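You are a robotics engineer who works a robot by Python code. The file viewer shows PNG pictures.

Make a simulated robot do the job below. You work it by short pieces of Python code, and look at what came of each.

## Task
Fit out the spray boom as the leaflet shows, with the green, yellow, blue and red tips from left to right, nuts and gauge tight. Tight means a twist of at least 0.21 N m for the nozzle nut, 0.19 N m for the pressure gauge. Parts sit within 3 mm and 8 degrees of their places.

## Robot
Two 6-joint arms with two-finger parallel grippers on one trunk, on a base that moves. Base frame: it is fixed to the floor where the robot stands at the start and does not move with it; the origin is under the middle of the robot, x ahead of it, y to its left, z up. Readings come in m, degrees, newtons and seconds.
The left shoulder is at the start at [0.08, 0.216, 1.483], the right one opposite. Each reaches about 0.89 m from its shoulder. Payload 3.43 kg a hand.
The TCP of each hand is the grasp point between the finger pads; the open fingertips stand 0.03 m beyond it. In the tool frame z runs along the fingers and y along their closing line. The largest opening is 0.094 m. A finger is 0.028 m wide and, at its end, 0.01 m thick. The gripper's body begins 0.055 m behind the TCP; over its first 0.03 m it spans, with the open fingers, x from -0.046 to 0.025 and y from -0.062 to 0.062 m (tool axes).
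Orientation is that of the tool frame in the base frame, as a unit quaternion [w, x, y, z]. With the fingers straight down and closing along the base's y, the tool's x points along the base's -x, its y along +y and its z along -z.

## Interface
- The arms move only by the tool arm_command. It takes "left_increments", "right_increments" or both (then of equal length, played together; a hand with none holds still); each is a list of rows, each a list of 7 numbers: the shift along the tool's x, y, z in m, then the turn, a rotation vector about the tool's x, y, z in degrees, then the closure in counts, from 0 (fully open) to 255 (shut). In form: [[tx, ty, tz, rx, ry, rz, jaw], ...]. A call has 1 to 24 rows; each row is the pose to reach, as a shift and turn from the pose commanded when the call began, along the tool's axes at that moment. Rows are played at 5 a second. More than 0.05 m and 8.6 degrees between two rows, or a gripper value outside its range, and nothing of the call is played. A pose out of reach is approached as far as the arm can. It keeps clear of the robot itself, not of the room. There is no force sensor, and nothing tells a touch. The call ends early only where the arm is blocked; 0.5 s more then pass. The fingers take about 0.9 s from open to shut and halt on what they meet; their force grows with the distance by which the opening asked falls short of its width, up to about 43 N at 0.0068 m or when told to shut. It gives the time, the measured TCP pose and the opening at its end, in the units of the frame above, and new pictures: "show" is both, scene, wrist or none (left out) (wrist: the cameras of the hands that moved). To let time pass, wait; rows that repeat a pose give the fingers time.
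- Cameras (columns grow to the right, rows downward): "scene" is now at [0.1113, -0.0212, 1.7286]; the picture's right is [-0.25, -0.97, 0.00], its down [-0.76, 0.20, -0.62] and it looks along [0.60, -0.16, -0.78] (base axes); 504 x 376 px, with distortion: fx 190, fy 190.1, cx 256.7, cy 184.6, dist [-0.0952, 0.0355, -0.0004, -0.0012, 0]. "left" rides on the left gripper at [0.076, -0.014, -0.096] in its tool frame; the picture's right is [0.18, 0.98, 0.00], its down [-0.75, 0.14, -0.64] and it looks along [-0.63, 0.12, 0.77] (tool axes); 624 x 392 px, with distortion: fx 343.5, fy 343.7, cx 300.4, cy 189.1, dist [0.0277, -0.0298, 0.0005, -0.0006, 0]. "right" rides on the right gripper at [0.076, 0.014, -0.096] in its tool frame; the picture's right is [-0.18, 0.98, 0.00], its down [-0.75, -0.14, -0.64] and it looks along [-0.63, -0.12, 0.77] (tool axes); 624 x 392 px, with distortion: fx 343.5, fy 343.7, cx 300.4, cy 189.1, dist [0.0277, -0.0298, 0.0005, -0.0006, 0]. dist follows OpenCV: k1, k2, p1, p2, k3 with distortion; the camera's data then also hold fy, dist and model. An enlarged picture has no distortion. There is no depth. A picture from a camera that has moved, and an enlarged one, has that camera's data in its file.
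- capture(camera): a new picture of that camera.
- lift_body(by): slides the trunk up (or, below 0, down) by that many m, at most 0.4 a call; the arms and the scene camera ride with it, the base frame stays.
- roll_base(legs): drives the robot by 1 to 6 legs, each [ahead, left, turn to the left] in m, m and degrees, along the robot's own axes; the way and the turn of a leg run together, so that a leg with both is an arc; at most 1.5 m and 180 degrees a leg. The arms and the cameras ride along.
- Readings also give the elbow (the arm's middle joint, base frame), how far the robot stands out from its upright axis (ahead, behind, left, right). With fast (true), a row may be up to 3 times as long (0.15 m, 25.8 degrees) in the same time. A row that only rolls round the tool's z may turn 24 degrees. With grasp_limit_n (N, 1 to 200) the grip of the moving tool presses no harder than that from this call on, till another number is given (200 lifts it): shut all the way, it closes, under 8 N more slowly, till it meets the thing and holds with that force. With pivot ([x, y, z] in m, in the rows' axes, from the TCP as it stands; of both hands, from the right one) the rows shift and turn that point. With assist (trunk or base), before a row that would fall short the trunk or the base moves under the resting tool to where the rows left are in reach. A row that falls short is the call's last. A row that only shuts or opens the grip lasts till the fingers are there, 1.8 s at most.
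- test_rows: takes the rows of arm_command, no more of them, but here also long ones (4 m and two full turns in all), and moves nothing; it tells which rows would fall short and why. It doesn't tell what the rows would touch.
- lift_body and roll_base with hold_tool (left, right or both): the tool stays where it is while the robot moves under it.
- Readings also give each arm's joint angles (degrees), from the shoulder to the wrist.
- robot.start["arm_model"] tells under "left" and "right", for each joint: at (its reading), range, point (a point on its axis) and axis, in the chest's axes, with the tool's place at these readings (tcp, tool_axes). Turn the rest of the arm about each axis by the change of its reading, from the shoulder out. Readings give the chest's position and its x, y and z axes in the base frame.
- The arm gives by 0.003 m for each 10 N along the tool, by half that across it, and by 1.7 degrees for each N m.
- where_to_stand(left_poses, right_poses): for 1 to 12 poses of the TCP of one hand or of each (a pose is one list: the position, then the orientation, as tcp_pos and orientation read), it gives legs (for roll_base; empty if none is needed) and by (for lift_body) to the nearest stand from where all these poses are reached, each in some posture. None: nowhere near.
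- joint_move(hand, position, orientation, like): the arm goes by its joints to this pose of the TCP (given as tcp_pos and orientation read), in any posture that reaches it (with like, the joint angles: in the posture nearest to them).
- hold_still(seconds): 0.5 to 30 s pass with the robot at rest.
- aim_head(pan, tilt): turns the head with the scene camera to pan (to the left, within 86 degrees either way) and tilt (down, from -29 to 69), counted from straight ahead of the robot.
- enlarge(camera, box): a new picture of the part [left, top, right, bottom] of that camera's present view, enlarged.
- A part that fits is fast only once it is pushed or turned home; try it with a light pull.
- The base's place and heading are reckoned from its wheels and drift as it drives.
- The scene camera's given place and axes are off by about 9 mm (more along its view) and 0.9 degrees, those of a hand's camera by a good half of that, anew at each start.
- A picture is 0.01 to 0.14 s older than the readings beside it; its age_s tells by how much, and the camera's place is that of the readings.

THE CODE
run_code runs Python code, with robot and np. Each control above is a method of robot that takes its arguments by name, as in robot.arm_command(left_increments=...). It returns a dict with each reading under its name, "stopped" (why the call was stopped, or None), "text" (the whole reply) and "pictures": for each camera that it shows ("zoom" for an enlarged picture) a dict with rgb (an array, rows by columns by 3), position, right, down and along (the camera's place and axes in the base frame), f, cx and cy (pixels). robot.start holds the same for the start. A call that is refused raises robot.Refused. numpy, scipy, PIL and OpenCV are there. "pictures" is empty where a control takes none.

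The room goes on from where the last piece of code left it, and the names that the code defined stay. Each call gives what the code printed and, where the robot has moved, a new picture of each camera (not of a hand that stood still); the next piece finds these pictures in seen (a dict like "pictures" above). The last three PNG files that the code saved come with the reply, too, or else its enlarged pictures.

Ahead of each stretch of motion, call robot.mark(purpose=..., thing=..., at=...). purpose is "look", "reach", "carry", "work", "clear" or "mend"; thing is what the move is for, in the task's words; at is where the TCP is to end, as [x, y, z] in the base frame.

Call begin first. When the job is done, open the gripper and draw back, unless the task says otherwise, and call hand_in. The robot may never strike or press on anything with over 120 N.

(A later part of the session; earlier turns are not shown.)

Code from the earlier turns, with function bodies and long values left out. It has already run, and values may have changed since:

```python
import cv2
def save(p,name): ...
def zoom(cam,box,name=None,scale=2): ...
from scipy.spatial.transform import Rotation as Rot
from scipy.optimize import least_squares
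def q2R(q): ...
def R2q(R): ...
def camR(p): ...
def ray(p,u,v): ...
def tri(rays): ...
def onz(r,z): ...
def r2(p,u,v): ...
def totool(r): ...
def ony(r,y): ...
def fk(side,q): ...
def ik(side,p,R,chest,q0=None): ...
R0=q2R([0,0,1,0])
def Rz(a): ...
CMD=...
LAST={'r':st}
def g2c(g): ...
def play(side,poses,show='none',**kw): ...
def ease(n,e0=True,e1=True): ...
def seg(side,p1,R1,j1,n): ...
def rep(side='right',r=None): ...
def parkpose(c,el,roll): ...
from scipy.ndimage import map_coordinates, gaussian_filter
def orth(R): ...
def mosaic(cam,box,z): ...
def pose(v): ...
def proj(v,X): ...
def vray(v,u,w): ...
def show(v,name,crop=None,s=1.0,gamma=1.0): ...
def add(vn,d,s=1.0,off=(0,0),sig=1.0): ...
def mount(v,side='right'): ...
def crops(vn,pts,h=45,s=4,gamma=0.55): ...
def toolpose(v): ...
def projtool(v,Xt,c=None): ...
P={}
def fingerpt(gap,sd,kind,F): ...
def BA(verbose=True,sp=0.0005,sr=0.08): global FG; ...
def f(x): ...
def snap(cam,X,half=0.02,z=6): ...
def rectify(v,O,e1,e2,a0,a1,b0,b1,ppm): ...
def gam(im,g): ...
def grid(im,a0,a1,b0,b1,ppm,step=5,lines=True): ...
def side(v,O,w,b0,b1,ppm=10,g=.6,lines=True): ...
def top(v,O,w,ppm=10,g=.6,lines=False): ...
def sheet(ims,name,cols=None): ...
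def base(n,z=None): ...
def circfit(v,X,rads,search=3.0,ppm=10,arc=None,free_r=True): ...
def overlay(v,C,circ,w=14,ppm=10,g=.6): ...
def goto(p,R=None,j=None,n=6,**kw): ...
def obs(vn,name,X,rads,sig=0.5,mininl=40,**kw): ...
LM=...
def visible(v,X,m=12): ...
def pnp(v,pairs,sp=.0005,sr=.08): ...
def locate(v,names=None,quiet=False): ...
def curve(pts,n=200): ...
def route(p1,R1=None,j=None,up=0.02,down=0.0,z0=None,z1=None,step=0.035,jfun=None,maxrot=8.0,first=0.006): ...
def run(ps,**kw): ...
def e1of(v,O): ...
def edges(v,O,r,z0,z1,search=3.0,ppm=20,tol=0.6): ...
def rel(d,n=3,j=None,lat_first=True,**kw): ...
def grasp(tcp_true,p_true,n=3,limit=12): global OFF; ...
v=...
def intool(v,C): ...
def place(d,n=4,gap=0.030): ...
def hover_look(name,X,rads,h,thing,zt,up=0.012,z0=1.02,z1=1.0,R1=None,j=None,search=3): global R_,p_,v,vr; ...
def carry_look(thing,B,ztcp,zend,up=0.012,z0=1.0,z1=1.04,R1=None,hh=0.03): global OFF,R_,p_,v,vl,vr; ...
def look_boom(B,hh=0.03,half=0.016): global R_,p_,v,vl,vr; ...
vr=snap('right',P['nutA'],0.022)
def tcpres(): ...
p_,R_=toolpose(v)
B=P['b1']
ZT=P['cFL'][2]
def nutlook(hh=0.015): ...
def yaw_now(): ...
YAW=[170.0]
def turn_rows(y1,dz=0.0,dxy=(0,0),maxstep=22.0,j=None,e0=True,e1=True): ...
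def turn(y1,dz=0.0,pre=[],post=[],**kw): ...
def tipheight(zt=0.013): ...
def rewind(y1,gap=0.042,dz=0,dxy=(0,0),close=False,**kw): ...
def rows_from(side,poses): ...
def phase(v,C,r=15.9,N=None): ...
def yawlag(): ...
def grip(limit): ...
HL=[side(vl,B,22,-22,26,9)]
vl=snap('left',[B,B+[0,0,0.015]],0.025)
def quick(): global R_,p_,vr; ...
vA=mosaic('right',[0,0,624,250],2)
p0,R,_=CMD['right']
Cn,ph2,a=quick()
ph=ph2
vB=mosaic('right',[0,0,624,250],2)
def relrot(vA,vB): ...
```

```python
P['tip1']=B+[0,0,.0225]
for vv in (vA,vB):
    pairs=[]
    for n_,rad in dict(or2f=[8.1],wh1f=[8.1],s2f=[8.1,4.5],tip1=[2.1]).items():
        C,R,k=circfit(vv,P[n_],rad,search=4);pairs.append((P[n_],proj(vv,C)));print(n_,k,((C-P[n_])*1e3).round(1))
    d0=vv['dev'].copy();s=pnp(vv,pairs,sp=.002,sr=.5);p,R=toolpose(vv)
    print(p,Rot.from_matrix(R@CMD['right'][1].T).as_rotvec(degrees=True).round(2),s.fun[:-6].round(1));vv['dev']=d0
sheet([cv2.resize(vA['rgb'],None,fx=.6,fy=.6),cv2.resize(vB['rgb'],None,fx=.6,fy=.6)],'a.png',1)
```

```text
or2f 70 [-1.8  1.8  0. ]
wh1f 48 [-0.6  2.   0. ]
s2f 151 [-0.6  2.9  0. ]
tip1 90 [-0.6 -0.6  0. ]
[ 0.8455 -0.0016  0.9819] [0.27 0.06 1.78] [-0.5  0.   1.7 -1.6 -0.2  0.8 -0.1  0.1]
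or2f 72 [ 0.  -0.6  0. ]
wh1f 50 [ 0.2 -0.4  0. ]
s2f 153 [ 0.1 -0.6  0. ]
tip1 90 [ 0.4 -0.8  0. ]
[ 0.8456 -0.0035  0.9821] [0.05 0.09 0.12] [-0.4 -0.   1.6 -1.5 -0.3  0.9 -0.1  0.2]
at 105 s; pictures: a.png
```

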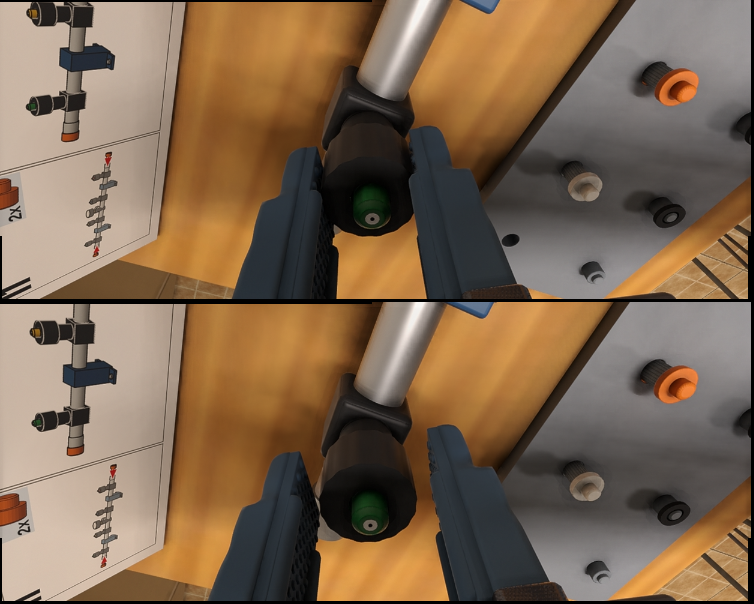

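```python
def outline(v,C,r=15.9):
    th=np.radians(np.arange(0,360,1.0));rs=np.arange(r-0.9,r+0.7,0.02)
    X=C+np.stack([rs[None]*np.cos(th)[:,None],rs[None]*np.sin(th)[:,None],0*rs[None]*th[:,None]],-1)/1000
    uv=proj(v,X).astype(np.float32);im=np.sqrt(cv2.remap(v['rgb'],uv[...,0],uv[...,1],cv2.INTER_CUBIC).astype(np.float32)+4)
    g=np.sqrt((gaussian_filter(im,(0.7,4,0),order=(0,1,0))**2).sum(-1));j=g[:,4:-4].argmax(1)+4
    return rs[j],g.max(1)
out=[]
for vv in (vA,vB):
    pairs=[]
    for n_,rad in dict(or2f=[8.1],wh1f=[8.1],s2f=[8.1,4.5],tip1=[2.1]).items():
        C,R,k=circfit(vv,P[n_],rad,search=4);pairs.append((P[n_],proj(vv,C)))
    pnp(vv,pairs,sp=.002,sr=.5)
    C,R,k=circfit(vv,B+[0,0,.012],[6.3,15.9]);r_,m=outline(vv,C);out.append((r_,m));print(C,k)
th=np.arange(360.)
for a0,a1 in [(80,160),(90,135),(60,110),(120,170)]:
    ph=[]
    for r_,m in out:
        t=np.radians(th[a0:a1]);A=np.c_[np.ones(len(t)),t,t**2,np.cos(16*t),np.sin(16*t)];c=np.linalg.lstsq(A,r_[a0:a1],rcond=None)[0]
        ph.append((round(np.degrees(np.arctan2(c[4],c[3]))/16%22.5,2),round(np.hypot(c[3],c[4]),3)))
    print(a0,a1,ph)
im=np.full((300,1080,3),255,np.uint8)
for (r_,m),col in zip(out,[(255,0,0),(0,0,255)]):
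    for i in range(360): cv2.circle(im,(3*i,int(150-(r_[i]-15.9)*150)),2,col,-1)
sheet([im],'a.png')
```

```text
[ 0.8456 -0.0018  0.9689] 54
[ 0.8457 -0.0019  0.9689] 62
80 160 [(np.float64(9.61), np.float64(0.176)), (np.float64(8.29), np.float64(0.173))]
90 135 [(np.float64(9.47), np.float64(0.175)), (np.float64(8.13), np.float64(0.162))]
60 110 [(np.float64(9.63), np.float64(0.18)), (np.float64(8.22), np.float64(0.171))]
120 170 [(np.float64(9.83), np.float64(0.177)), (np.float64(8.4), np.float64(0.187))]
at 105 s; pictures: a.png
```

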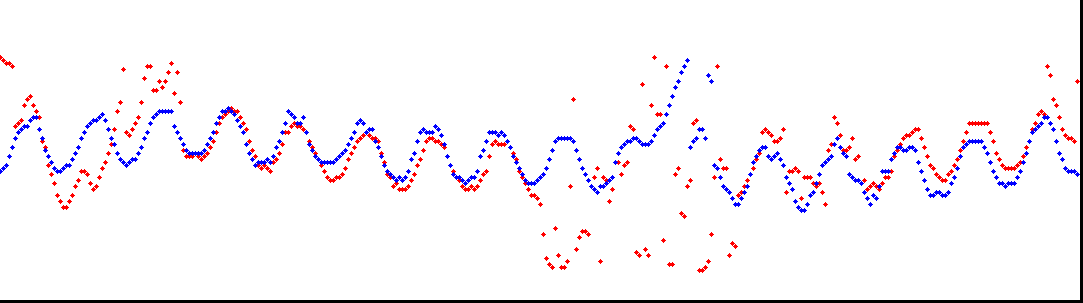

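```python
def settle_turn(y,dz=0,dxy=(0,0),hold=3,pre=[],maxstep=15,**kw):
    ps=turn_rows(y,dz,dxy,maxstep=maxstep,j=255);r=run(pre+ps+[ps[-1]]*hold,**kw);YAW[0]=y;return r
def truelag():
    vv=mosaic('right',[0,0,624,250],2);pairs=[];us=[]
    for n_,rad in {**LM,**TIPS}.items():
        if not visible(vv,P[n_],20): continue
        try: C,R,k=circfit(vv,P[n_],rad,search=5)
        except Exception: continue
        if k>=(62 if len(rad)==1 else 120): pairs.append((P[n_],proj(vv,C)));us.append(n_)
    s=pnp(vv,pairs,sp=.001,sr=.5);p,R=toolpose(vv)
    print(' true',p,Rot.from_matrix(R@CMD['right'][1].T).as_rotvec(degrees=True).round(2),us,np.abs(s.fun[:-6]).max().round(1))
TIPS={'tip1':[2.1]}
robot.mark(purpose='work',thing='nozzle nut',at=[float(B[0]),float(B[1]),0.982])
p0,R,j=CMD['right'];p1=p0+[0,0.0008,0];CMD0=CMD['right']
ps=[(p1,R,j),(p1,R,255)]+[(p1+[0,0,-.0001],Rz(y)@R0,255) for y in (114,102,90,87,87,87,87)]
run(ps,grasp_limit_n=24);YAW[0]=87
Cn,ph2,a=quick();print('phase',ph,'->',ph2,'slip',(ph2-(ph-33)+6)%22.5-6,yawlag());ph=ph2;truelag()
vl=snap('left',[B,B+[0,0,0.015]],0.025);HL.append(side(vl,B,22,-22,26,9))
sheet([HL[1],HL[-1]],'b.png')
```

```text
t 107.1 pos [ 0.8451 -0.0014  0.9818] d(mm) [1.4 0.  0.6] dR [ 0.16 -0.17  0.08] gap 0.0305 q [-21.4, 41.7, 0.0, 46.2, 0.2, -87.8, -65.7] chest [0.2227, 0.0, 1.4827]
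nut [ 0.8454 -0.0023  0.9689] [ 6.23 15.86] 75 in tool [ 1.02  0.01 13.  ] | tip dot [ 0.8449 -0.0028  0.9797] 90 tip over nut top 9.98 sideways 0.31
Traceback (most recent call last):
  File "code58", line 17, in <module>
    Cn,ph2,a=quick();print('phase',ph,'->',ph2,'slip',(ph2-(ph-33)+6)%22.5-6,yawlag());ph=ph2;truelag()
                                                            ~~^~~
TypeError: unsupported operand type(s) for -: 'list' and 'int'
at 107 s; pictures: scene, right, a.png
```

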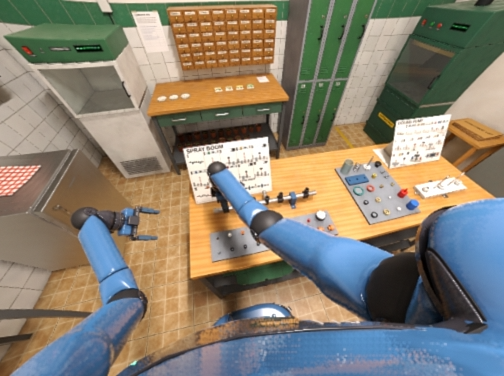

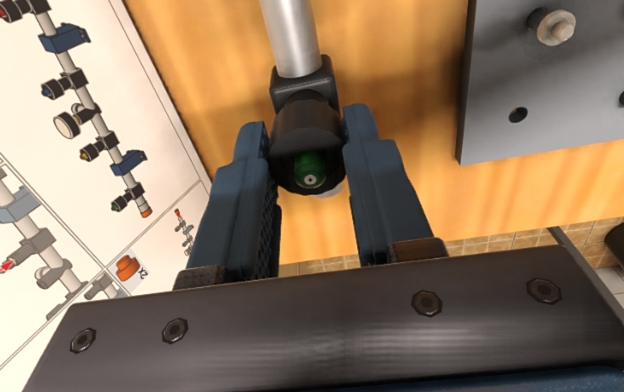

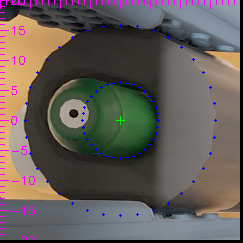

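```python
ph=8.4
print('phase',ph,'->',ph2,'slip',(ph2-(ph-33)+6)%22.5-6,yawlag());ph=ph2;truelag()
vl=snap('left',[B,B+[0,0,0.015]],0.025);HL.append(side(vl,B,22,-22,26,9))
sheet([HL[1],HL[-1]],'b.png')
```

```text
phase 8.4 -> 2.6 slip 4.700000000000003 (np.float64(0.08), np.float64(0.25))
 true [ 0.8457 -0.0009  0.9822] [0.23 0.   0.22] ['tip1'] 0.0
at 107 s; pictures: b.png
```

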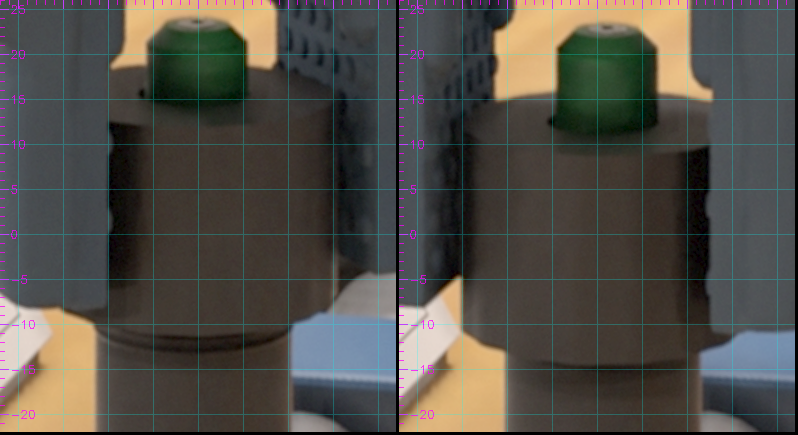

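```python
for y in (54,21,-12,-45,-78,-111,-144):
    d=y-YAW[0];settle_turn(y,dz=-0.14,hold=3,maxstep=17,grasp_limit_n=28)
    Cn,ph2,a=quick();slip=(ph2-(ph+d)+6)%22.5-6;ph=ph2
    lag=yawlag();print('yaw',y,'phase',ph2,a,'slip',round(slip,1),'lag',lag)
    if np.mean(lag)>0.45 or slip>8: break
truelag()
vl=snap('left',[B,B+[0,0,0.015]],0.025);HL.append(side(vl,B,22,-22,26,9))
sheet([HL[-2],HL[-1]],'b.png')
```

```text
t 108.6 pos [ 0.8463 -0.0025  0.9816] d(mm) [ 2.6 -1.1  0.6] dR [ 0.1 -0.2 -0.1] gap 0.0298 q [-21.4, 41.4, 0.0, 46.6, 0.0, -87.7, -32.5] chest [0.2215, -0.0009, 1.4821]
nut [ 0.8464 -0.0025  0.969 ] [ 6.35 15.87] 73 in tool [-0.5  -0.09 13.  ] | tip dot [ 0.8459 -0.003   0.9797] 90 tip over nut top 9.72 sideways 0.07
yaw 54 phase 0.7 0.135 slip 8.6 lag (np.float64(-0.1), np.float64(-0.09))
 true [ 0.8453 -0.0021  0.9821] [ 0.23 -0.12  0.07] ['tip1'] 0.0
at 109 s; pictures: scene, right, a.png, b.png
```

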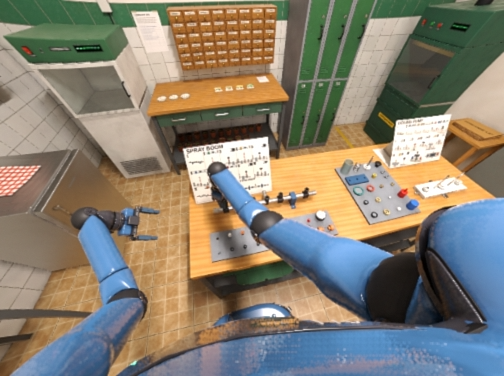

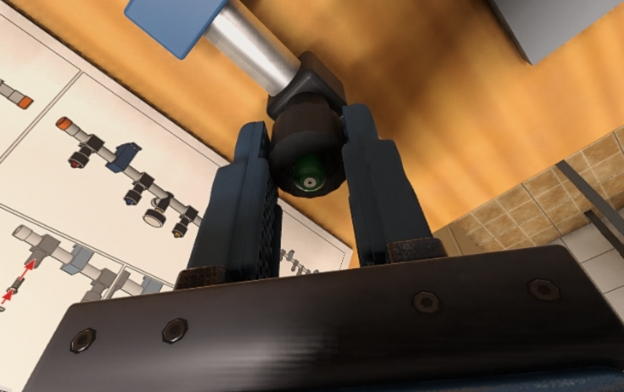

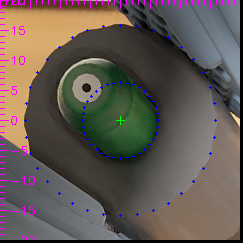

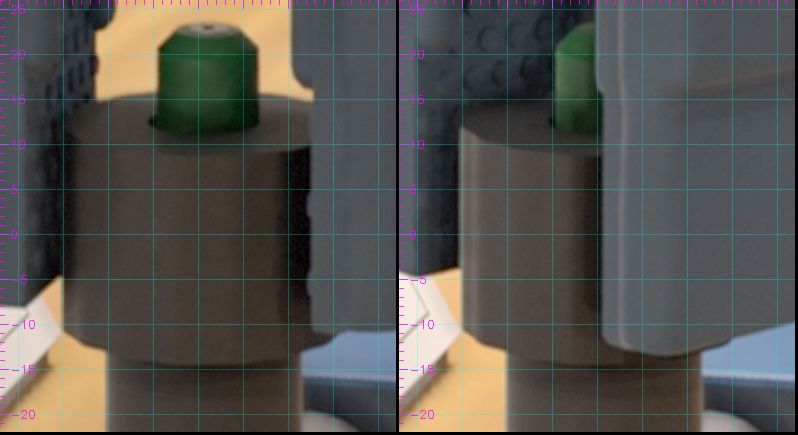

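```python
for k in range(5):
    y=YAW[0]-9;p0,R,_=CMD['right']
    run([(p0,Rz(y+4.5)@R0,255),(p0,Rz(y)@R0,255),(p0,Rz(y)@R0,255)]);YAW[0]=y
    Cn,ph2,a=quick();mv=(ph2-ph+16)%22.5-16;ph=ph2
    lag=yawlag();print('yaw',y,'phase',ph2,a,'nut moved',round(mv,1),'lag',lag)
    if mv>-3: break
truelag()
```

```text
t 109.4 pos [ 0.8466 -0.0023  0.9815] d(mm) [ 2.9 -0.9  0.5] dR [-0.06 -0.15  0.39] gap 0.0298 q [-21.4, 41.5, 0.0, 46.4, -0.1, -87.8, -23.8] chest [0.2219, -0.0009, 1.4821]
nut [ 0.8457 -0.0017  0.9677] [ 6.37 15.88] 73 in tool [-0.3  -0.13 13.  ] | tip dot [ 0.8442 -0.0027  0.9797] 90 tip over nut top 9.69 sideways 0.04
yaw 45 phase 16.7 0.145 nut moved -6.5 lag (np.float64(0.39), np.float64(0.34))
t 110.2 pos [ 0.8466 -0.0024  0.9815] d(mm) [ 2.9 -1.   0.5] dR [ 0.04 -0.11  0.72] gap 0.0301 q [-21.4, 41.7, 0.0, 46.1, -0.1, -87.6, -15.1] chest [0.2213, -0.0009, 1.4821]
nut [ 0.8455 -0.0016  0.9688] [ 6.37 15.87] 74 in tool [-0.34 -0.16 13.  ] | tip dot [ 0.8447 -0.0021  0.9797] 90 tip over nut top 9.72 sideways 0.00
yaw 36 phase 8.3 0.132 nut moved -8.4 lag (np.float64(0.72), np.float64(0.59))
t 111.1 pos [ 0.8458 -0.0029  0.9815] d(mm) [ 2.1 -1.5  0.5] dR [-0.14  0.08  0.18] gap 0.0308 q [-21.4, 41.7, 0.0, 46.0, -0.2, -87.8, -5.7] chest [0.221, -0.0011, 1.4821]
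nut [ 0.8471 -0.0027  0.9687] [ 6.33 15.99] 71 in tool [-1.26 -0.13 13.  ] | tip dot [ 0.8463 -0.0031  0.9797] 90 tip over nut top 9.81 sideways 0.09
yaw 27 phase 4.6 0.147 nut moved -3.7 lag (np.float64(0.18), np.float64(0.19))
t 112.0 pos [ 0.8463 -0.0027  0.9813] d(mm) [ 2.6 -1.3  0.3] dR [-0.19 -0.26  0.53] gap 0.0313 q [-21.4, 41.7, 0.0, 46.1, -0.2, -87.6, 3.1] chest [0.221, -0.0011, 1.4821]
nut [ 0.8467 -0.0018  0.9689] [ 6.32 16.  ] 63 in tool [-0.89 -0.11 13.  ] | tip dot [ 0.846  -0.0021  0.9797] 90 tip over nut top 9.84 sideways 0.20
yaw 18 phase 1.1 0.154 nut moved -3.5 lag (np.float64(0.53), np.float64(0.35))
t 112.8 pos [ 0.8459 -0.0039  0.9822] d(mm) [ 2.2 -2.5  1.2] dR [-0.25  0.21  0.18] gap 0.0313 q [-21.4, 41.9, 0.0, 45.5, -0.2, -87.8, 12.3] chest [0.2228, -0.0008, 1.4825]
nut [ 0.8467 -0.0024  0.9683] [ 6.28 15.94] 80 in tool [-1.83  0.03 12.99] | tip dot [ 0.8456 -0.0027  0.9797] 90 tip over nut top 10.04 sideways 0.27
yaw 9 phase 0.4 0.177 nut moved -0.7 lag (np.float64(0.18), np.float64(0.25))
 true [ 0.8451 -0.002   0.9806] [-0.38  0.11  0.78] ['sc1t', 'tip1'] 0.1
at 113 s; pictures: scene, right, a.png
```

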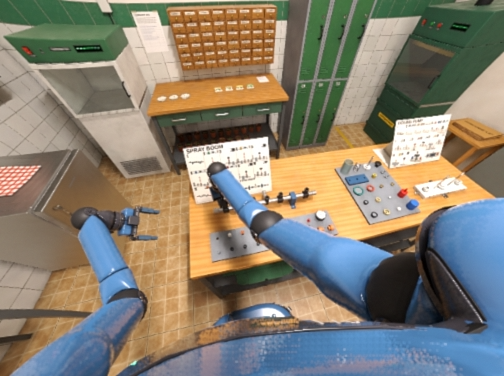

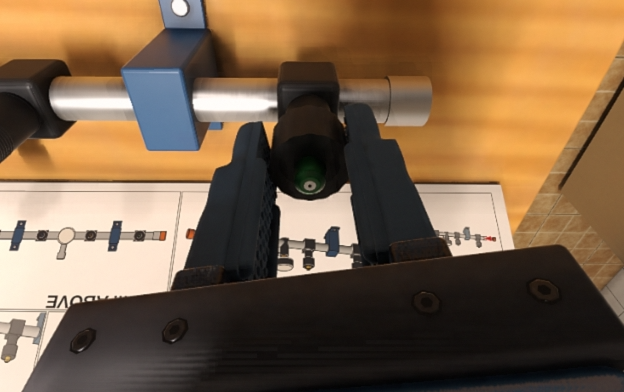

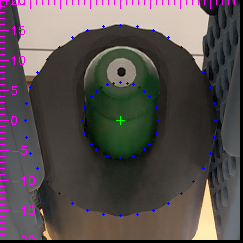

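```python
p0,R,_=CMD['right']
robot.mark(purpose='clear',thing='nozzle nut',at=[float(p0[0]),float(p0[1]),float(p0[2]+0.035)])
run([(p0,R,g2c(0.042))])
Cn,ph2,a=quick();print('phase',ph,ph2);NUT1=dict(vr=vr,ph=ph2)
OFF=np.array([0.0013,-0.0003,-0.0003])
def hover_look(name,X,rads,h,thing,zt,up=0.012,z0=1.02,z1=1.0,R1=None,j=None,search=3,jlate=False):
    global v,vr,p_,R_
    LM.pop(name,None)
    robot.mark(purpose='reach',thing=thing,at=[float(X[0]),float(X[1]),float(zt)])
    j0=CMD['right'][2]
    run(route(np.array([X[0],X[1],zt+h]),up=up,z0=z0,z1=z1,R1=R1,j=j,jfun=(lambda s,L:j if s>up+0.02 else j0) if jlate else None))
    v=mosaic('right',[0,0,624,250],3);p_,R_=locate(v)
    vr=snap('right',X,max(0.012,max(rads)/1000+0.005));vr['dev']=v['dev']
    C,R,n=circfit(vr,X,rads,search=search);print(name,C,R,n,'vs map',((C-X)*1e3).round(1))
    return C,R,n
zt=P['or2f'][2]+0.0308
C,R,n=hover_look('or2f',P['or2f'],[8.1],0.022,'orange strainer',zt,up=0.032,z0=1.04,z1=1.0,R1=R0,j=g2c(0.03),jlate=True);YAW[0]=0
vl=snap('left',[B,B+[0,0,0.015]],0.025)
sheet([overlay(vr,C,[8.1,4],ppm=14),side(vl,B,22,-22,26,9)],'a.png');NUT1['vl']=vl
```

```text
t 113.5 pos [ 0.8438 -0.0007  0.9826] d(mm) [0.1 0.7 1.6] dR [-0.02  0.23  0.18] gap 0.0423 q [-21.4, 41.6, 0.0, 46.2, 0.2, -87.9, 12.3] chest [0.2204, 0.0, 1.4821]
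nut [ 0.8467 -0.0025  0.9687] [ 6.3  15.86] 62 in tool [-1.91 -1.59 12.99] | tip dot [ 0.8458 -0.0029  0.9797] 90 tip over nut top 9.99 sideways 0.32
phase 0.4 1.0
t 115.8 pos [ 0.7118 -0.0591  0.9439] d(mm) [-0.1 -0.4 -0. ] dR [-0.23 -0.11  0.23] gap 0.0306 q [-20.9, 13.5, 0.0, 85.1, -0.2, -98.5, 20.8] chest [0.2209, -0.0003, 1.4821]
used ['wh1f', 'wh2f'] res [ 0.1 -0.1 -0.2  0.2] dev [-0.   -0.03 -0.03] [-0.6  0.1 -0.4]
tool [ 0.7123 -0.0587  0.9435] true-cmd [ 0.5 -0.  -0.4] [-0.26 -0.07  0.22]
or2f [ 0.7133 -0.0589  0.8908] [8.1344] 89 vs map [0.2 0.  0. ]
at 116 s; pictures: scene, right, a.png
```

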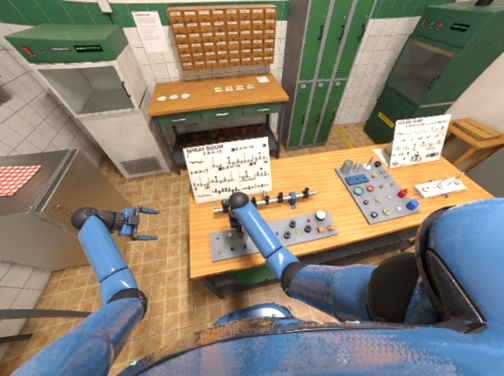

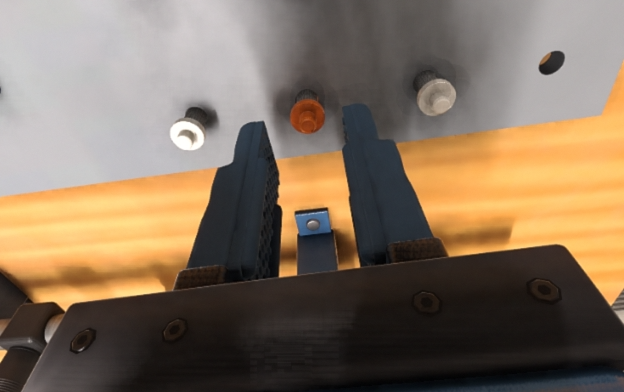

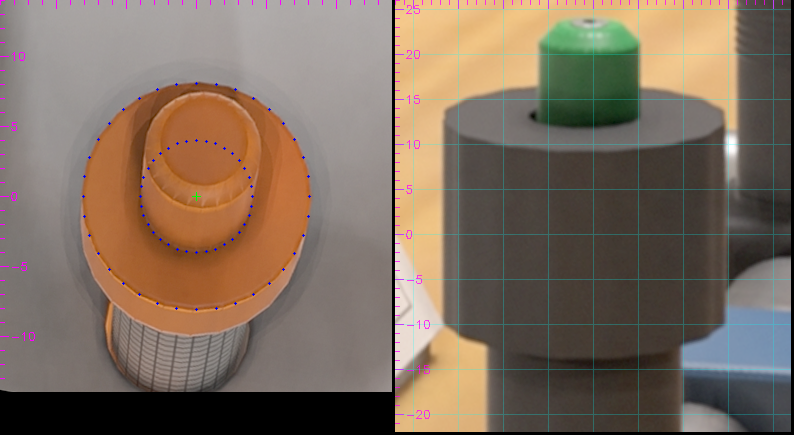

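```python
def carry_look(thing,B,ztcp,zend,up=0.012,z0=1.0,z1=1.04,R1=None,hh=0.03,off=(0.0010,-0.0002,-0.0003)):
    global v,vr,vl,p_,R_,OFF
    OFF=np.array(off)
    robot.mark(purpose='carry',thing=thing,at=[float(B[0]),float(B[1]),float(zend)])
    ps=route([B[0],B[1],ztcp],up=up,z0=z0,z1=z1,R1=R1)
    run(ps+[ps[-1]])
    look_boom(B,hh)
def solve_xy(eL,dL,eR,dR):
    """offset (mm) of the held part from the seat, from its offsets along the two cameras' sideways axes"""
    return np.linalg.solve(np.array([eL[:2],eR[:2]]),[dL,dR])
def strainer_meas():
    nL=edges(vl,B,11,-9,-1);sL=edges(vl,B,5.2,14,20);sL2=edges(vl,B,5.2,26,32)
    C,R,n=circfit(vr,B,[(11.1,0,(60,300)),(6.6,0,(90,270))]);eR=e1of(vr,B)
    sR=edges(vr,B,5.2,7,11,search=3)
    print('L nozzle',nL,'strainer',sL,sL2,'| R nozzle',C,R,n,'strainer',sR)
    d=solve_xy(e1of(vl,B),sL[0]-nL[0],eR,sR[0]-(C-B)@eR*1e3);print('strainer minus bore',d,' tool minus bore',((p_-C)*1e3).round(2))
    sheet([side(vr,B,16,-18,35,8),overlay(vr,C,[R[0],R[1]],ppm=14),side(vl,B,20,-12,45,8)],'a.png')
    return d
r=grasp([C[0],C[1],zt],p_,limit=12)
if 0.005<r['right_finger_gap']<0.009:
    B=P['b2'];LM.pop('b2')
    carry_look('orange strainer',B,B[2]+0.072,B[2]+0.034,up=0.022,z0=1.02,z1=1.05,hh=0.04)
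    d=strainer_meas()
```

```text
t 119.1 pos [ 0.7137 -0.059   0.9222] d(mm) [ 0.8 -0.1  0.2] dR [-0.23 -0.    0.23] gap 0.0064 q [-20.9, 13.8, 0.0, 80.8, -0.2, -94.7, 20.7] chest [0.2208, -0.0003, 1.4821]
t 121.5 pos [ 0.8408 -0.1426  1.0295] d(mm) [-0.1 -0.5  0.3] dR [-0.23 -0.    0.23] gap 0.0064 q [-7.8, 32.9, 0.0, 70.3, -0.2, -103.3, 7.6] chest [0.2206, -0.0003, 1.4821]
used ['b3', 'sc2t'] res [ 0.3  0.  -0.2  0.1] dev [-0.03  0.04 -0.03] [0.6 0.3 0.4]
tool [ 0.8411 -0.1415  1.0286] true-cmd [ 0.2  0.6 -0.7] [-0.3   0.06  0.24]
L nozzle (np.float64(-1.23), np.float64(11.08)) strainer (np.float64(0.57), np.float64(5.23)) (np.float64(0.75), np.float64(5.15)) | R nozzle [ 0.8417 -0.1421  0.9569] [11.1072  6.4255] 67 strainer (np.float64(-0.25), np.float64(5.55))
strainer minus bore [-1.8776  0.3498]  tool minus bore [-0.6   0.59 71.65]
at 121 s; pictures: scene, right, a.png
```

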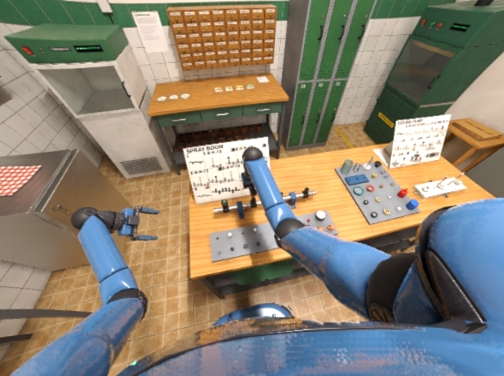

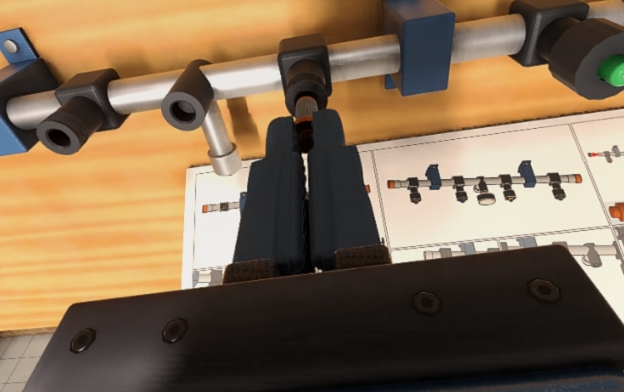

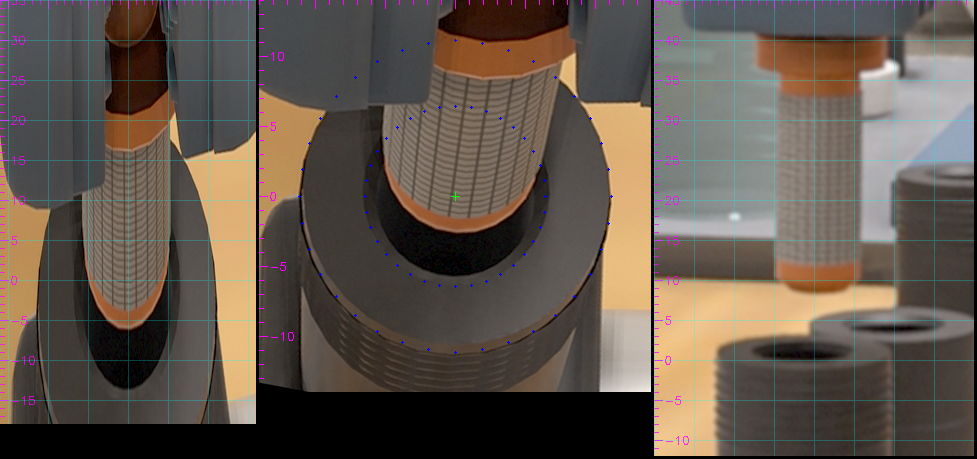

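```python
def strainer_in(dx,dy,total):
    global vr,vl
    ps=rel([dx,dy,-16],4);run(ps+[ps[-1]])
    vl=snap('left',[B,B+[0,0,0.02]],0.025);vr=snap('right',[B,B+[0,0,0.02]],0.016)
    nL=edges(vl,B,11,-9,-1);sL=edges(vl,B,5.2,8,12);sL2=edges(vl,B,5.2,13,17)
    print('L nozzle',nL,'strainer',sL,sL2)
    ims=[top(vr,B,14,14),side(vl,B,20,-12,30,9)]
    e=sL[0]-nL[0]
    if abs(e)<0.6 and abs(sL2[0]-sL[0])<0.35 and LAST['r']['right_tcp_pos'][2]-CMD['right'][0][2]<0.002:
        place([0.7*e,0,-(total-16)],4)
        vr=snap('right',[B,B+[0,0,0.01]],0.018)
        C,R,n=circfit(vr,B+[0,0,.0035],[8.1]);print('flange',C,R,n)
        ims.append(overlay(vr,C,[8.1,(11.1,-3.5),(8.1,-3.5)],ppm=14))
    sheet(ims,'a.png')
strainer_in(1.5,-0.3,37.0)
```

```text
t 122.5 pos [ 0.8433 -0.1424  1.0139] d(mm) [0.9 0.  0.7] dR [-0.23 -0.    0.23] gap 0.0064 q [-7.8, 33.0, 0.0, 67.3, -0.2, -100.4, 7.6] chest [0.2208, -0.0004, 1.4821]
L nozzle (np.float64(-1.2), np.float64(11.1)) strainer (np.float64(-2.03), np.float64(5.38)) (np.float64(-1.98), np.float64(5.43))
at 123 s; pictures: scene, right, a.png
```

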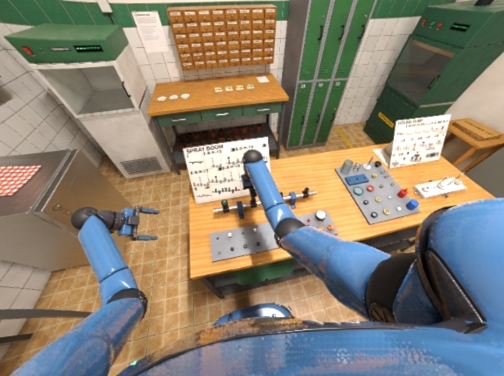

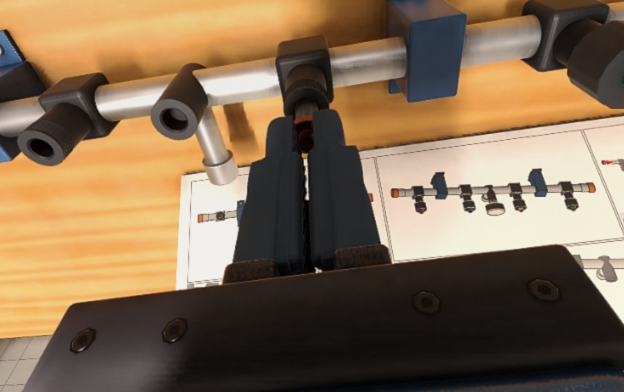

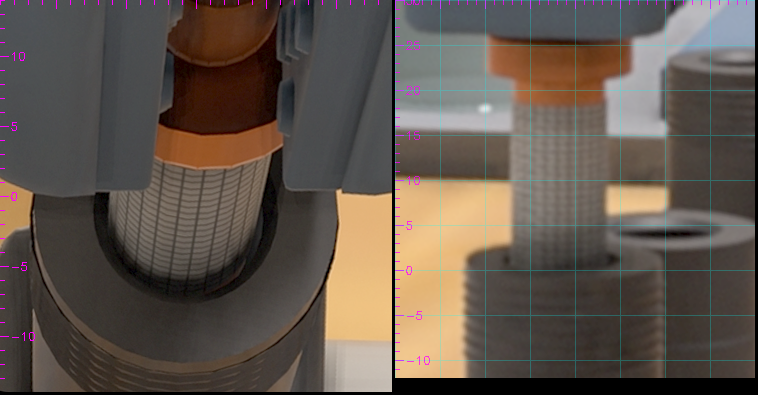

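```python
place([-0.5,0,-21.4],4)
def check_strainer():
    global vr
    vr=snap('right',[B,B+[0,0,0.01]],0.018)
    C,R,n=circfit(vr,B+[0,0,.0035],[8.1]);print('flange',C,R,n,'tool',toolpose(vr)[0])
    return overlay(vr,C,[8.1,(11.1,-3.5),(8.1,-3.5)],ppm=14)
sheet([check_strainer()],'a.png')
```

```text
t 124.4 pos [ 0.8437 -0.1422  0.9924] d(mm) [1.8 0.2 0.6] dR [-0.23 -0.    0.23] gap 0.0304 q [-7.8, 32.7, 0.0, 63.9, -0.2, -96.6, 7.6] chest [0.2207, -0.0003, 1.4821]
flange [ 0.8428 -0.1423  0.9604] [8.2238] 70 tool [ 0.843  -0.1418  0.9918]
at 124 s; pictures: scene, right, a.png
```

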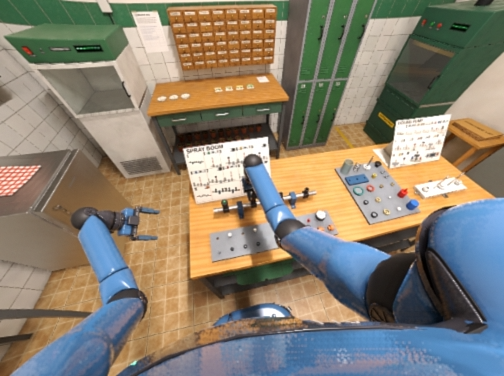

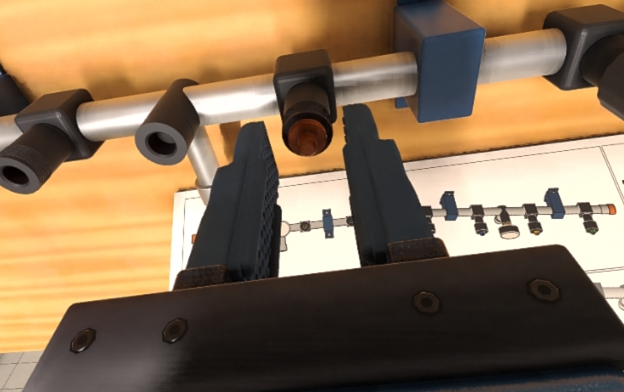

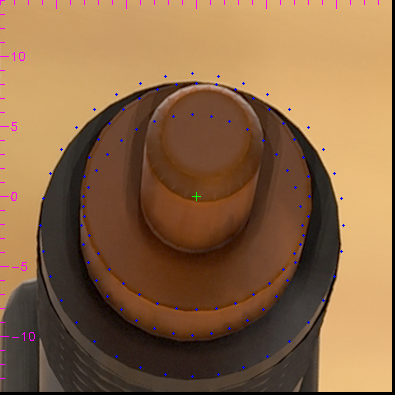

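```python
def seal_meas():
    Cs,Rs,n=circfit(vr,p_+R_@[0,0,ZS],[8.1,4.5]);print('seal',Cs,Rs,n,intool(vr,Cs))
    Cf,Rf,k=circfit(vr,B+[0,0,.0035],[(8.1,0,(110,280)),(3.85,0,(100,260))],free_r=False);print('flange',Cf,k)
    print('seal minus knob',((Cs-Cf)*1e3).round(2),' tool minus map',((p_-B)*1e3).round(2))
    sheet([overlay(vr,Cs,list(Rs),ppm=14),overlay(vr,Cf,[8.1,3.85],ppm=14),side(vl,B,20,-12,28,10)],'a.png')
    return (Cs-Cf)*1e3
def fetch_seal(name):
    global OFF,ZS
    OFF=np.array([0.0007,0,-0.0003]);ZS=0.030-0.0038
    zt=P[name][2]+ZS
    C,R,n=hover_look(name,P[name],[8.1,4.5],0.018,'seal',zt,up=0.012,z0=1.02,z1=0.99)
    assert n>100 and np.linalg.norm(C-P[name])<0.002
    r=grasp([C[0],C[1],zt],p_,limit=10)
    assert 0.012<r['right_finger_gap']<0.018
    carry_look('seal',B,B[2]+0.047,B[2]+0.034,up=0.012,z0=1.0,z1=1.04,off=(0.0008,0,-0.0003))
    return seal_meas()
d=fetch_seal('s2f')
```

```text
t 127.0 pos [0.6488 0.0037 0.9293] d(mm) [2.6 0.9 0.8] dR [-0.23 -0.    0.23] gap 0.0304 q [-32.4, 8.7, 0.0, 88.7, -0.2, -97.6, 32.3] chest [0.2208, -0.0004, 1.4821]
used ['wh1f', 's3f', 's4f'] res [ 0.1 -0.1 -0.1 -0.3  0.1  0.4] dev [-0.01  0.05 -0.04] [0.5 0.1 0.1]
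tool [0.6478 0.0037 0.9282] true-cmd [ 1.6  0.8 -0.3] [-0.28  0.11  0.2 ]
s2f [0.647  0.0027 0.884 ] [8.141  4.5713] 136 vs map [ 0.1 -0.1  0. ]
t 129.4 pos [0.6467 0.0027 0.9109] d(mm) [1.3 0.8 0.5] dR [0.23 0.   0.23] gap 0.0154 q [-32.1, 8.3, 0.0, 85.9, 0.2, -94.1, 32.0] chest [0.2208, -0.0003, 1.4821]
t 132.5 pos [ 0.8426 -0.1427  1.0045] d(mm) [ 1.5 -0.4  0.3] dR [0.23 0.   0.23] gap 0.0154 q [-7.5, 32.6, 0.0, 66.3, 0.2, -98.9, 7.5] chest [0.2206, -0.0004, 1.4821]
used ['b3'] res [-0.1 -0. ] dev [ 0.01 -0.06  0.  ] [-0.6 -0.1 -0.4]
tool [ 0.8424 -0.1433  1.0038] true-cmd [ 1.3 -1.  -0.5] [0.19 0.07 0.21]
seal [ 0.8435 -0.1434  0.9776] [8.2019 4.4449] 63 [-1.07 -0.22 26.2 ]
flange [ 0.8424 -0.1431  0.9604] 77
seal minus knob [ 1.03 -0.34 17.14]  tool minus map [ 0.52 -0.96 46.84]
at 132 s; pictures: scene, right, a.png
```

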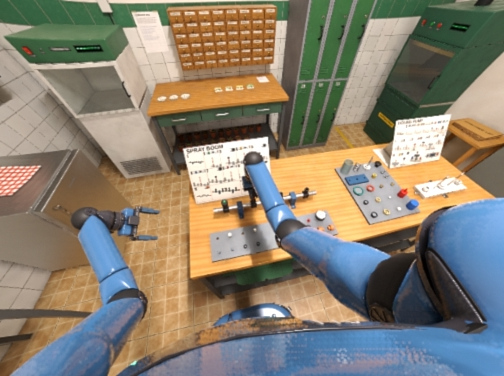

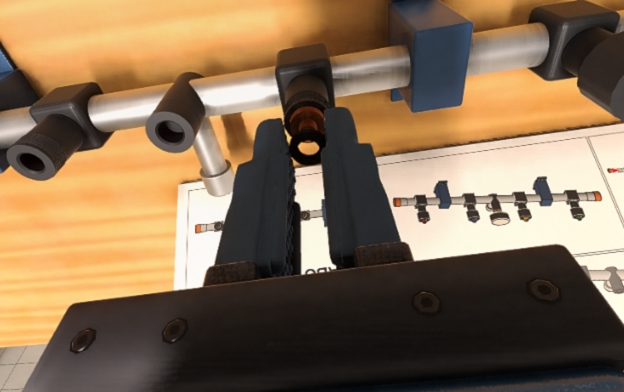

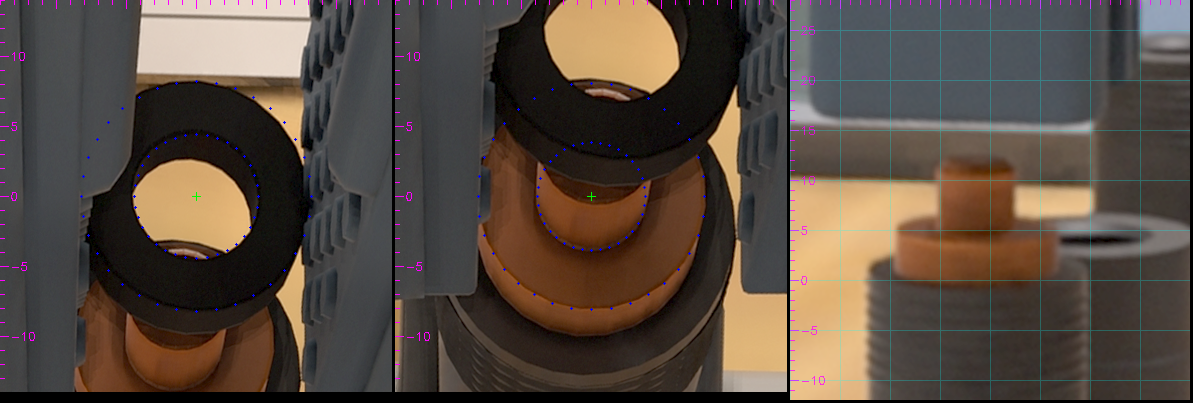

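```python
def check_seal():
    global vr
    vr=snap('right',[B,B+[0,0,0.01]],0.018)
    Cs,Rs,n=circfit(vr,B+[0,0,.0065],[8.1]);print('seal',Cs,Rs,n,toolpose(vr)[0])
    return overlay(vr,Cs,[8.1,(8.1,-3),(8.1,-6.5)],ppm=14,w=16,g=.45)
place([-1.0,0.3,-13.1],3)
sheet([check_seal()],'a.png')
```

```text
t 133.9 pos [ 0.842  -0.1416  0.9911] d(mm) [ 1.9  0.4 -0. ] dR [0.23 0.   0.23] gap 0.03 q [-7.6, 32.4, 0.0, 64.3, 0.2, -96.7, 7.5] chest [0.2209, -0.0004, 1.483]
seal [ 0.8427 -0.1427  0.9634] [8.2134] 36 [ 0.8419 -0.142   0.9913]
at 134 s; pictures: scene, right, a.png
```

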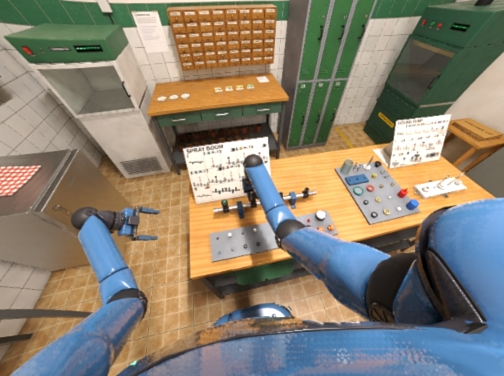

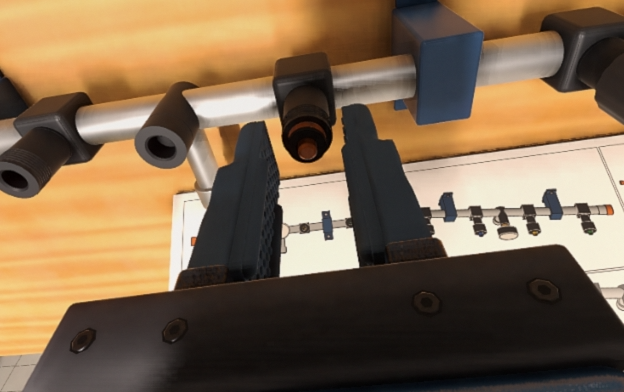

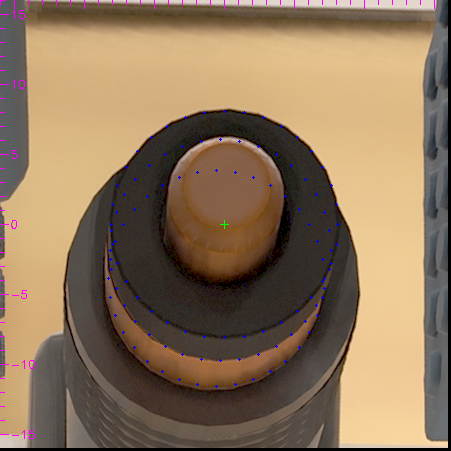

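```python
def tip_meas():
    Ct,Rt_,n=circfit(vr,p_+R_@[0,0,0.0186],[2.1],search=2.5);print('top',Ct,Rt_,n,intool(vr,Ct))
    Cs,Rs,k=circfit(vr,B+[0,0,.0035],[(8.1,0,(120,260)),(8.1,-3.5,(120,260)),(11.1,-3.5,(130,270))],free_r=False,search=2);print('stack',Cs,k)
    print('tip minus stack',((Ct-Cs)*1e3).round(2),' tool minus map',((p_-B)*1e3).round(2))
    print('L nozzle',edges(vl,B,11,-9,-1),'flange',edges(vl,B,8,1.8,3.8),'knob',edges(vl,B,3.85,9.5,10.5),'tip',edges(vl,B,8,18.3,19.0))
    sheet([overlay(vr,Ct,[2.1],ppm=14),overlay(vr,Cs,[8.1,(8.1,-3.5),(11.1,-3.5)],ppm=14),side(vl,B,20,-10,30,11)],'a.png')
def fetch_tip(name):
    global OFF
    OFF=np.array([0.0012,0.0003,-0.0003])
    zt=P[name][2]+0.0186
    C,R,n=hover_look(name,P[name],[2.1],0.026,name+' tip',zt,up=0.014,z0=1.02,z1=0.98,j=g2c(0.025),jlate=True)
    assert n>60 and np.linalg.norm(C-P[name])<0.002
    r=grasp([C[0],C[1],zt],p_,limit=12)
    assert 0.008<r['right_finger_gap']<0.013
    carry_look(name+' tip',B,B[2]+0.0065+0.0345+0.011,B[2]+0.041,up=0.026,z0=1.0,z1=1.05,off=(0.0010,-0.0003,-0.0003))
    tip_meas()
fetch_tip('yellow')
```

```text
t 137.4 pos [ 0.6538 -0.3166  0.9328] d(mm) [1.5 0.4 1. ] dR [-0.23 -0.11  0.11] gap 0.0266 q [16.0, 1.4, 0.0, 98.2, -0.1, -99.4, -16.0] chest [0.2207, -0.0004, 1.483]
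used ['blue', 'red', 'nutB', 'nutD'] res [-0.6 -0.5 -0.2 -0.2  0.6  0.4  0.2  0. ] dev [ 0.05 -0.05 -0.  ] [ 0.1 -1.   0.7]
tool [ 0.6529 -0.3166  0.9315] true-cmd [ 0.5  0.4 -0.3] [-0.11 -0.03  0.11]
yellow [ 0.6537 -0.3167  0.8869] [2.1512] 90 vs map [0.2 0.1 0. ]
t 140.2 pos [ 0.6534 -0.3161  0.9068] d(mm) [0.2 1.  0.9] dR [-0.23  0.11  0.11] gap 0.0105 q [15.9, 1.6, 0.0, 93.3, -0.2, -94.9, -15.9] chest [0.2207, -0.0004, 1.483]
t 143.1 pos [ 0.8416 -0.1415  1.0091] d(mm) [ 0.7  0.5 -0.1] dR [-0.23  0.11  0.11] gap 0.0105 q [-7.7, 32.7, 0.0, 67.0, -0.2, -99.8, 7.7] chest [0.2206, -0.0005, 1.483]
used ['b3'] res [-0.1  0.2] dev [-0.04 -0.02 -0.03] [-0.2  1.6 -0.1]
tool [ 0.842  -0.142   1.0087] true-cmd [ 1.1  0.  -0.5] [-0.15  0.17  0.1 ]
top [ 0.8414 -0.142   0.9901] [2.1506] 84 [ 0.56  0.01 18.6 ]
stack [ 0.8422 -0.1425  0.9604] 61
tip minus stack [-0.83  0.5  29.67]  tool minus map [ 0.11  0.33 51.77]
L nozzle (np.float64(-0.98), np.float64(11.08)) flange (np.float64(-1.13), np.float64(7.78)) knob (np.float64(-1.28), np.float64(4.02)) tip (np.float64(1.02), np.float64(8.58))
at 143 s; pictures: scene, right, a.png
```

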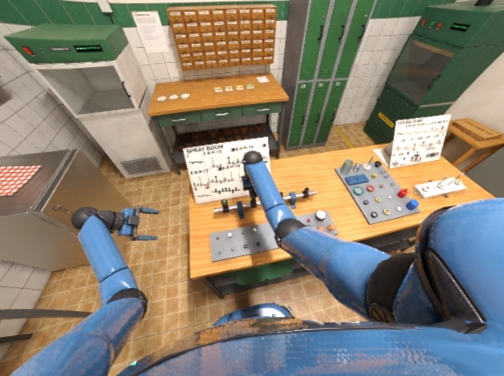

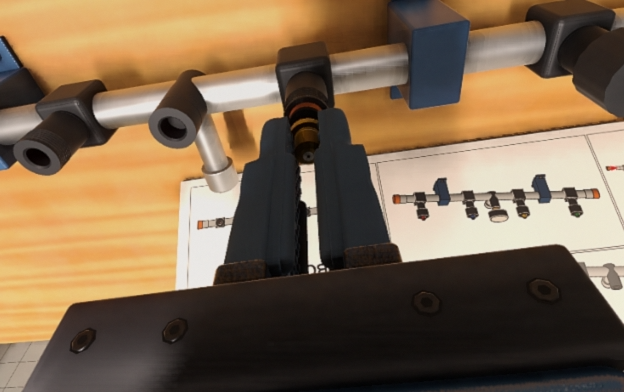

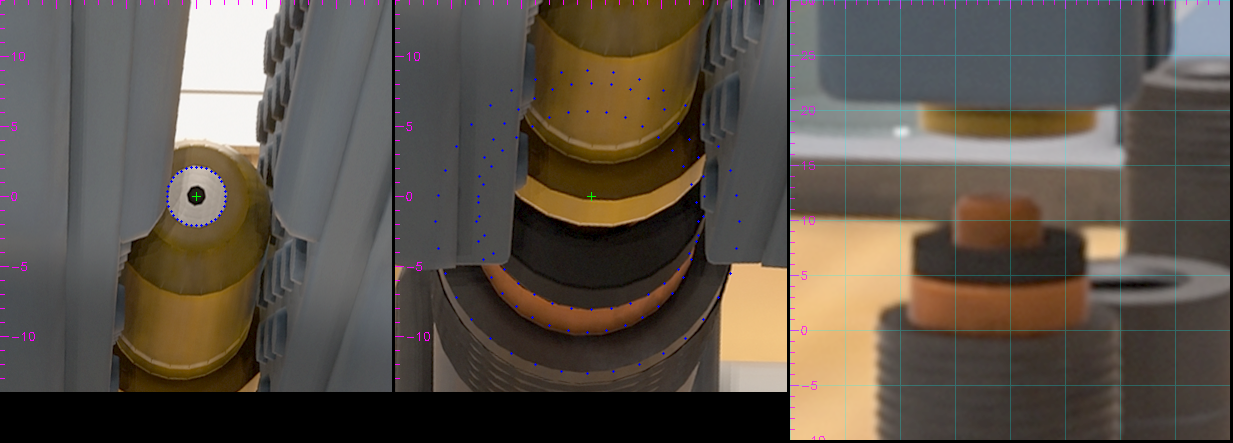

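```python
def check_tip():
    global vr
    vr=snap('right',[B,B+[0,0,0.02]],0.018)
    Ct,Rt_,n=circfit(vr,B+[0,0,.0225],[2.1],search=3)
    Cs,Rs,k=circfit(vr,B+[0,0,.0035],[(8.1,0,(120,260)),(8.1,-3.5,(120,260)),(11.1,-3.5,(130,270))],free_r=False,search=2);print('tip',Ct,n,'stack',Cs,k,((Ct-Cs)*1e3).round(2))
    return overlay(vr,Cs,[8.1,(8.1,3),(8.1,6),(2,19)],ppm=12,w=19),(Ct-Cs)*1e3
place([0.7,-0.4,-10.4],3,gap=0.030)
im,e=check_tip();sheet([im],'a.png')
```

```text
t 144.6 pos [ 0.8441 -0.1424  0.999 ] d(mm) [2.5 0.  0.2] dR [-0.23  0.23  0.11] gap 0.0299 q [-7.7, 32.8, 0.0, 64.9, -0.1, -97.9, 7.7] chest [0.2208, -0.0004, 1.483]
tip [ 0.8412 -0.1411  0.9794] 90 stack [ 0.841  -0.1413  0.9604] 60 [ 0.2   0.26 19.  ]
at 145 s; pictures: scene, right, a.png
```

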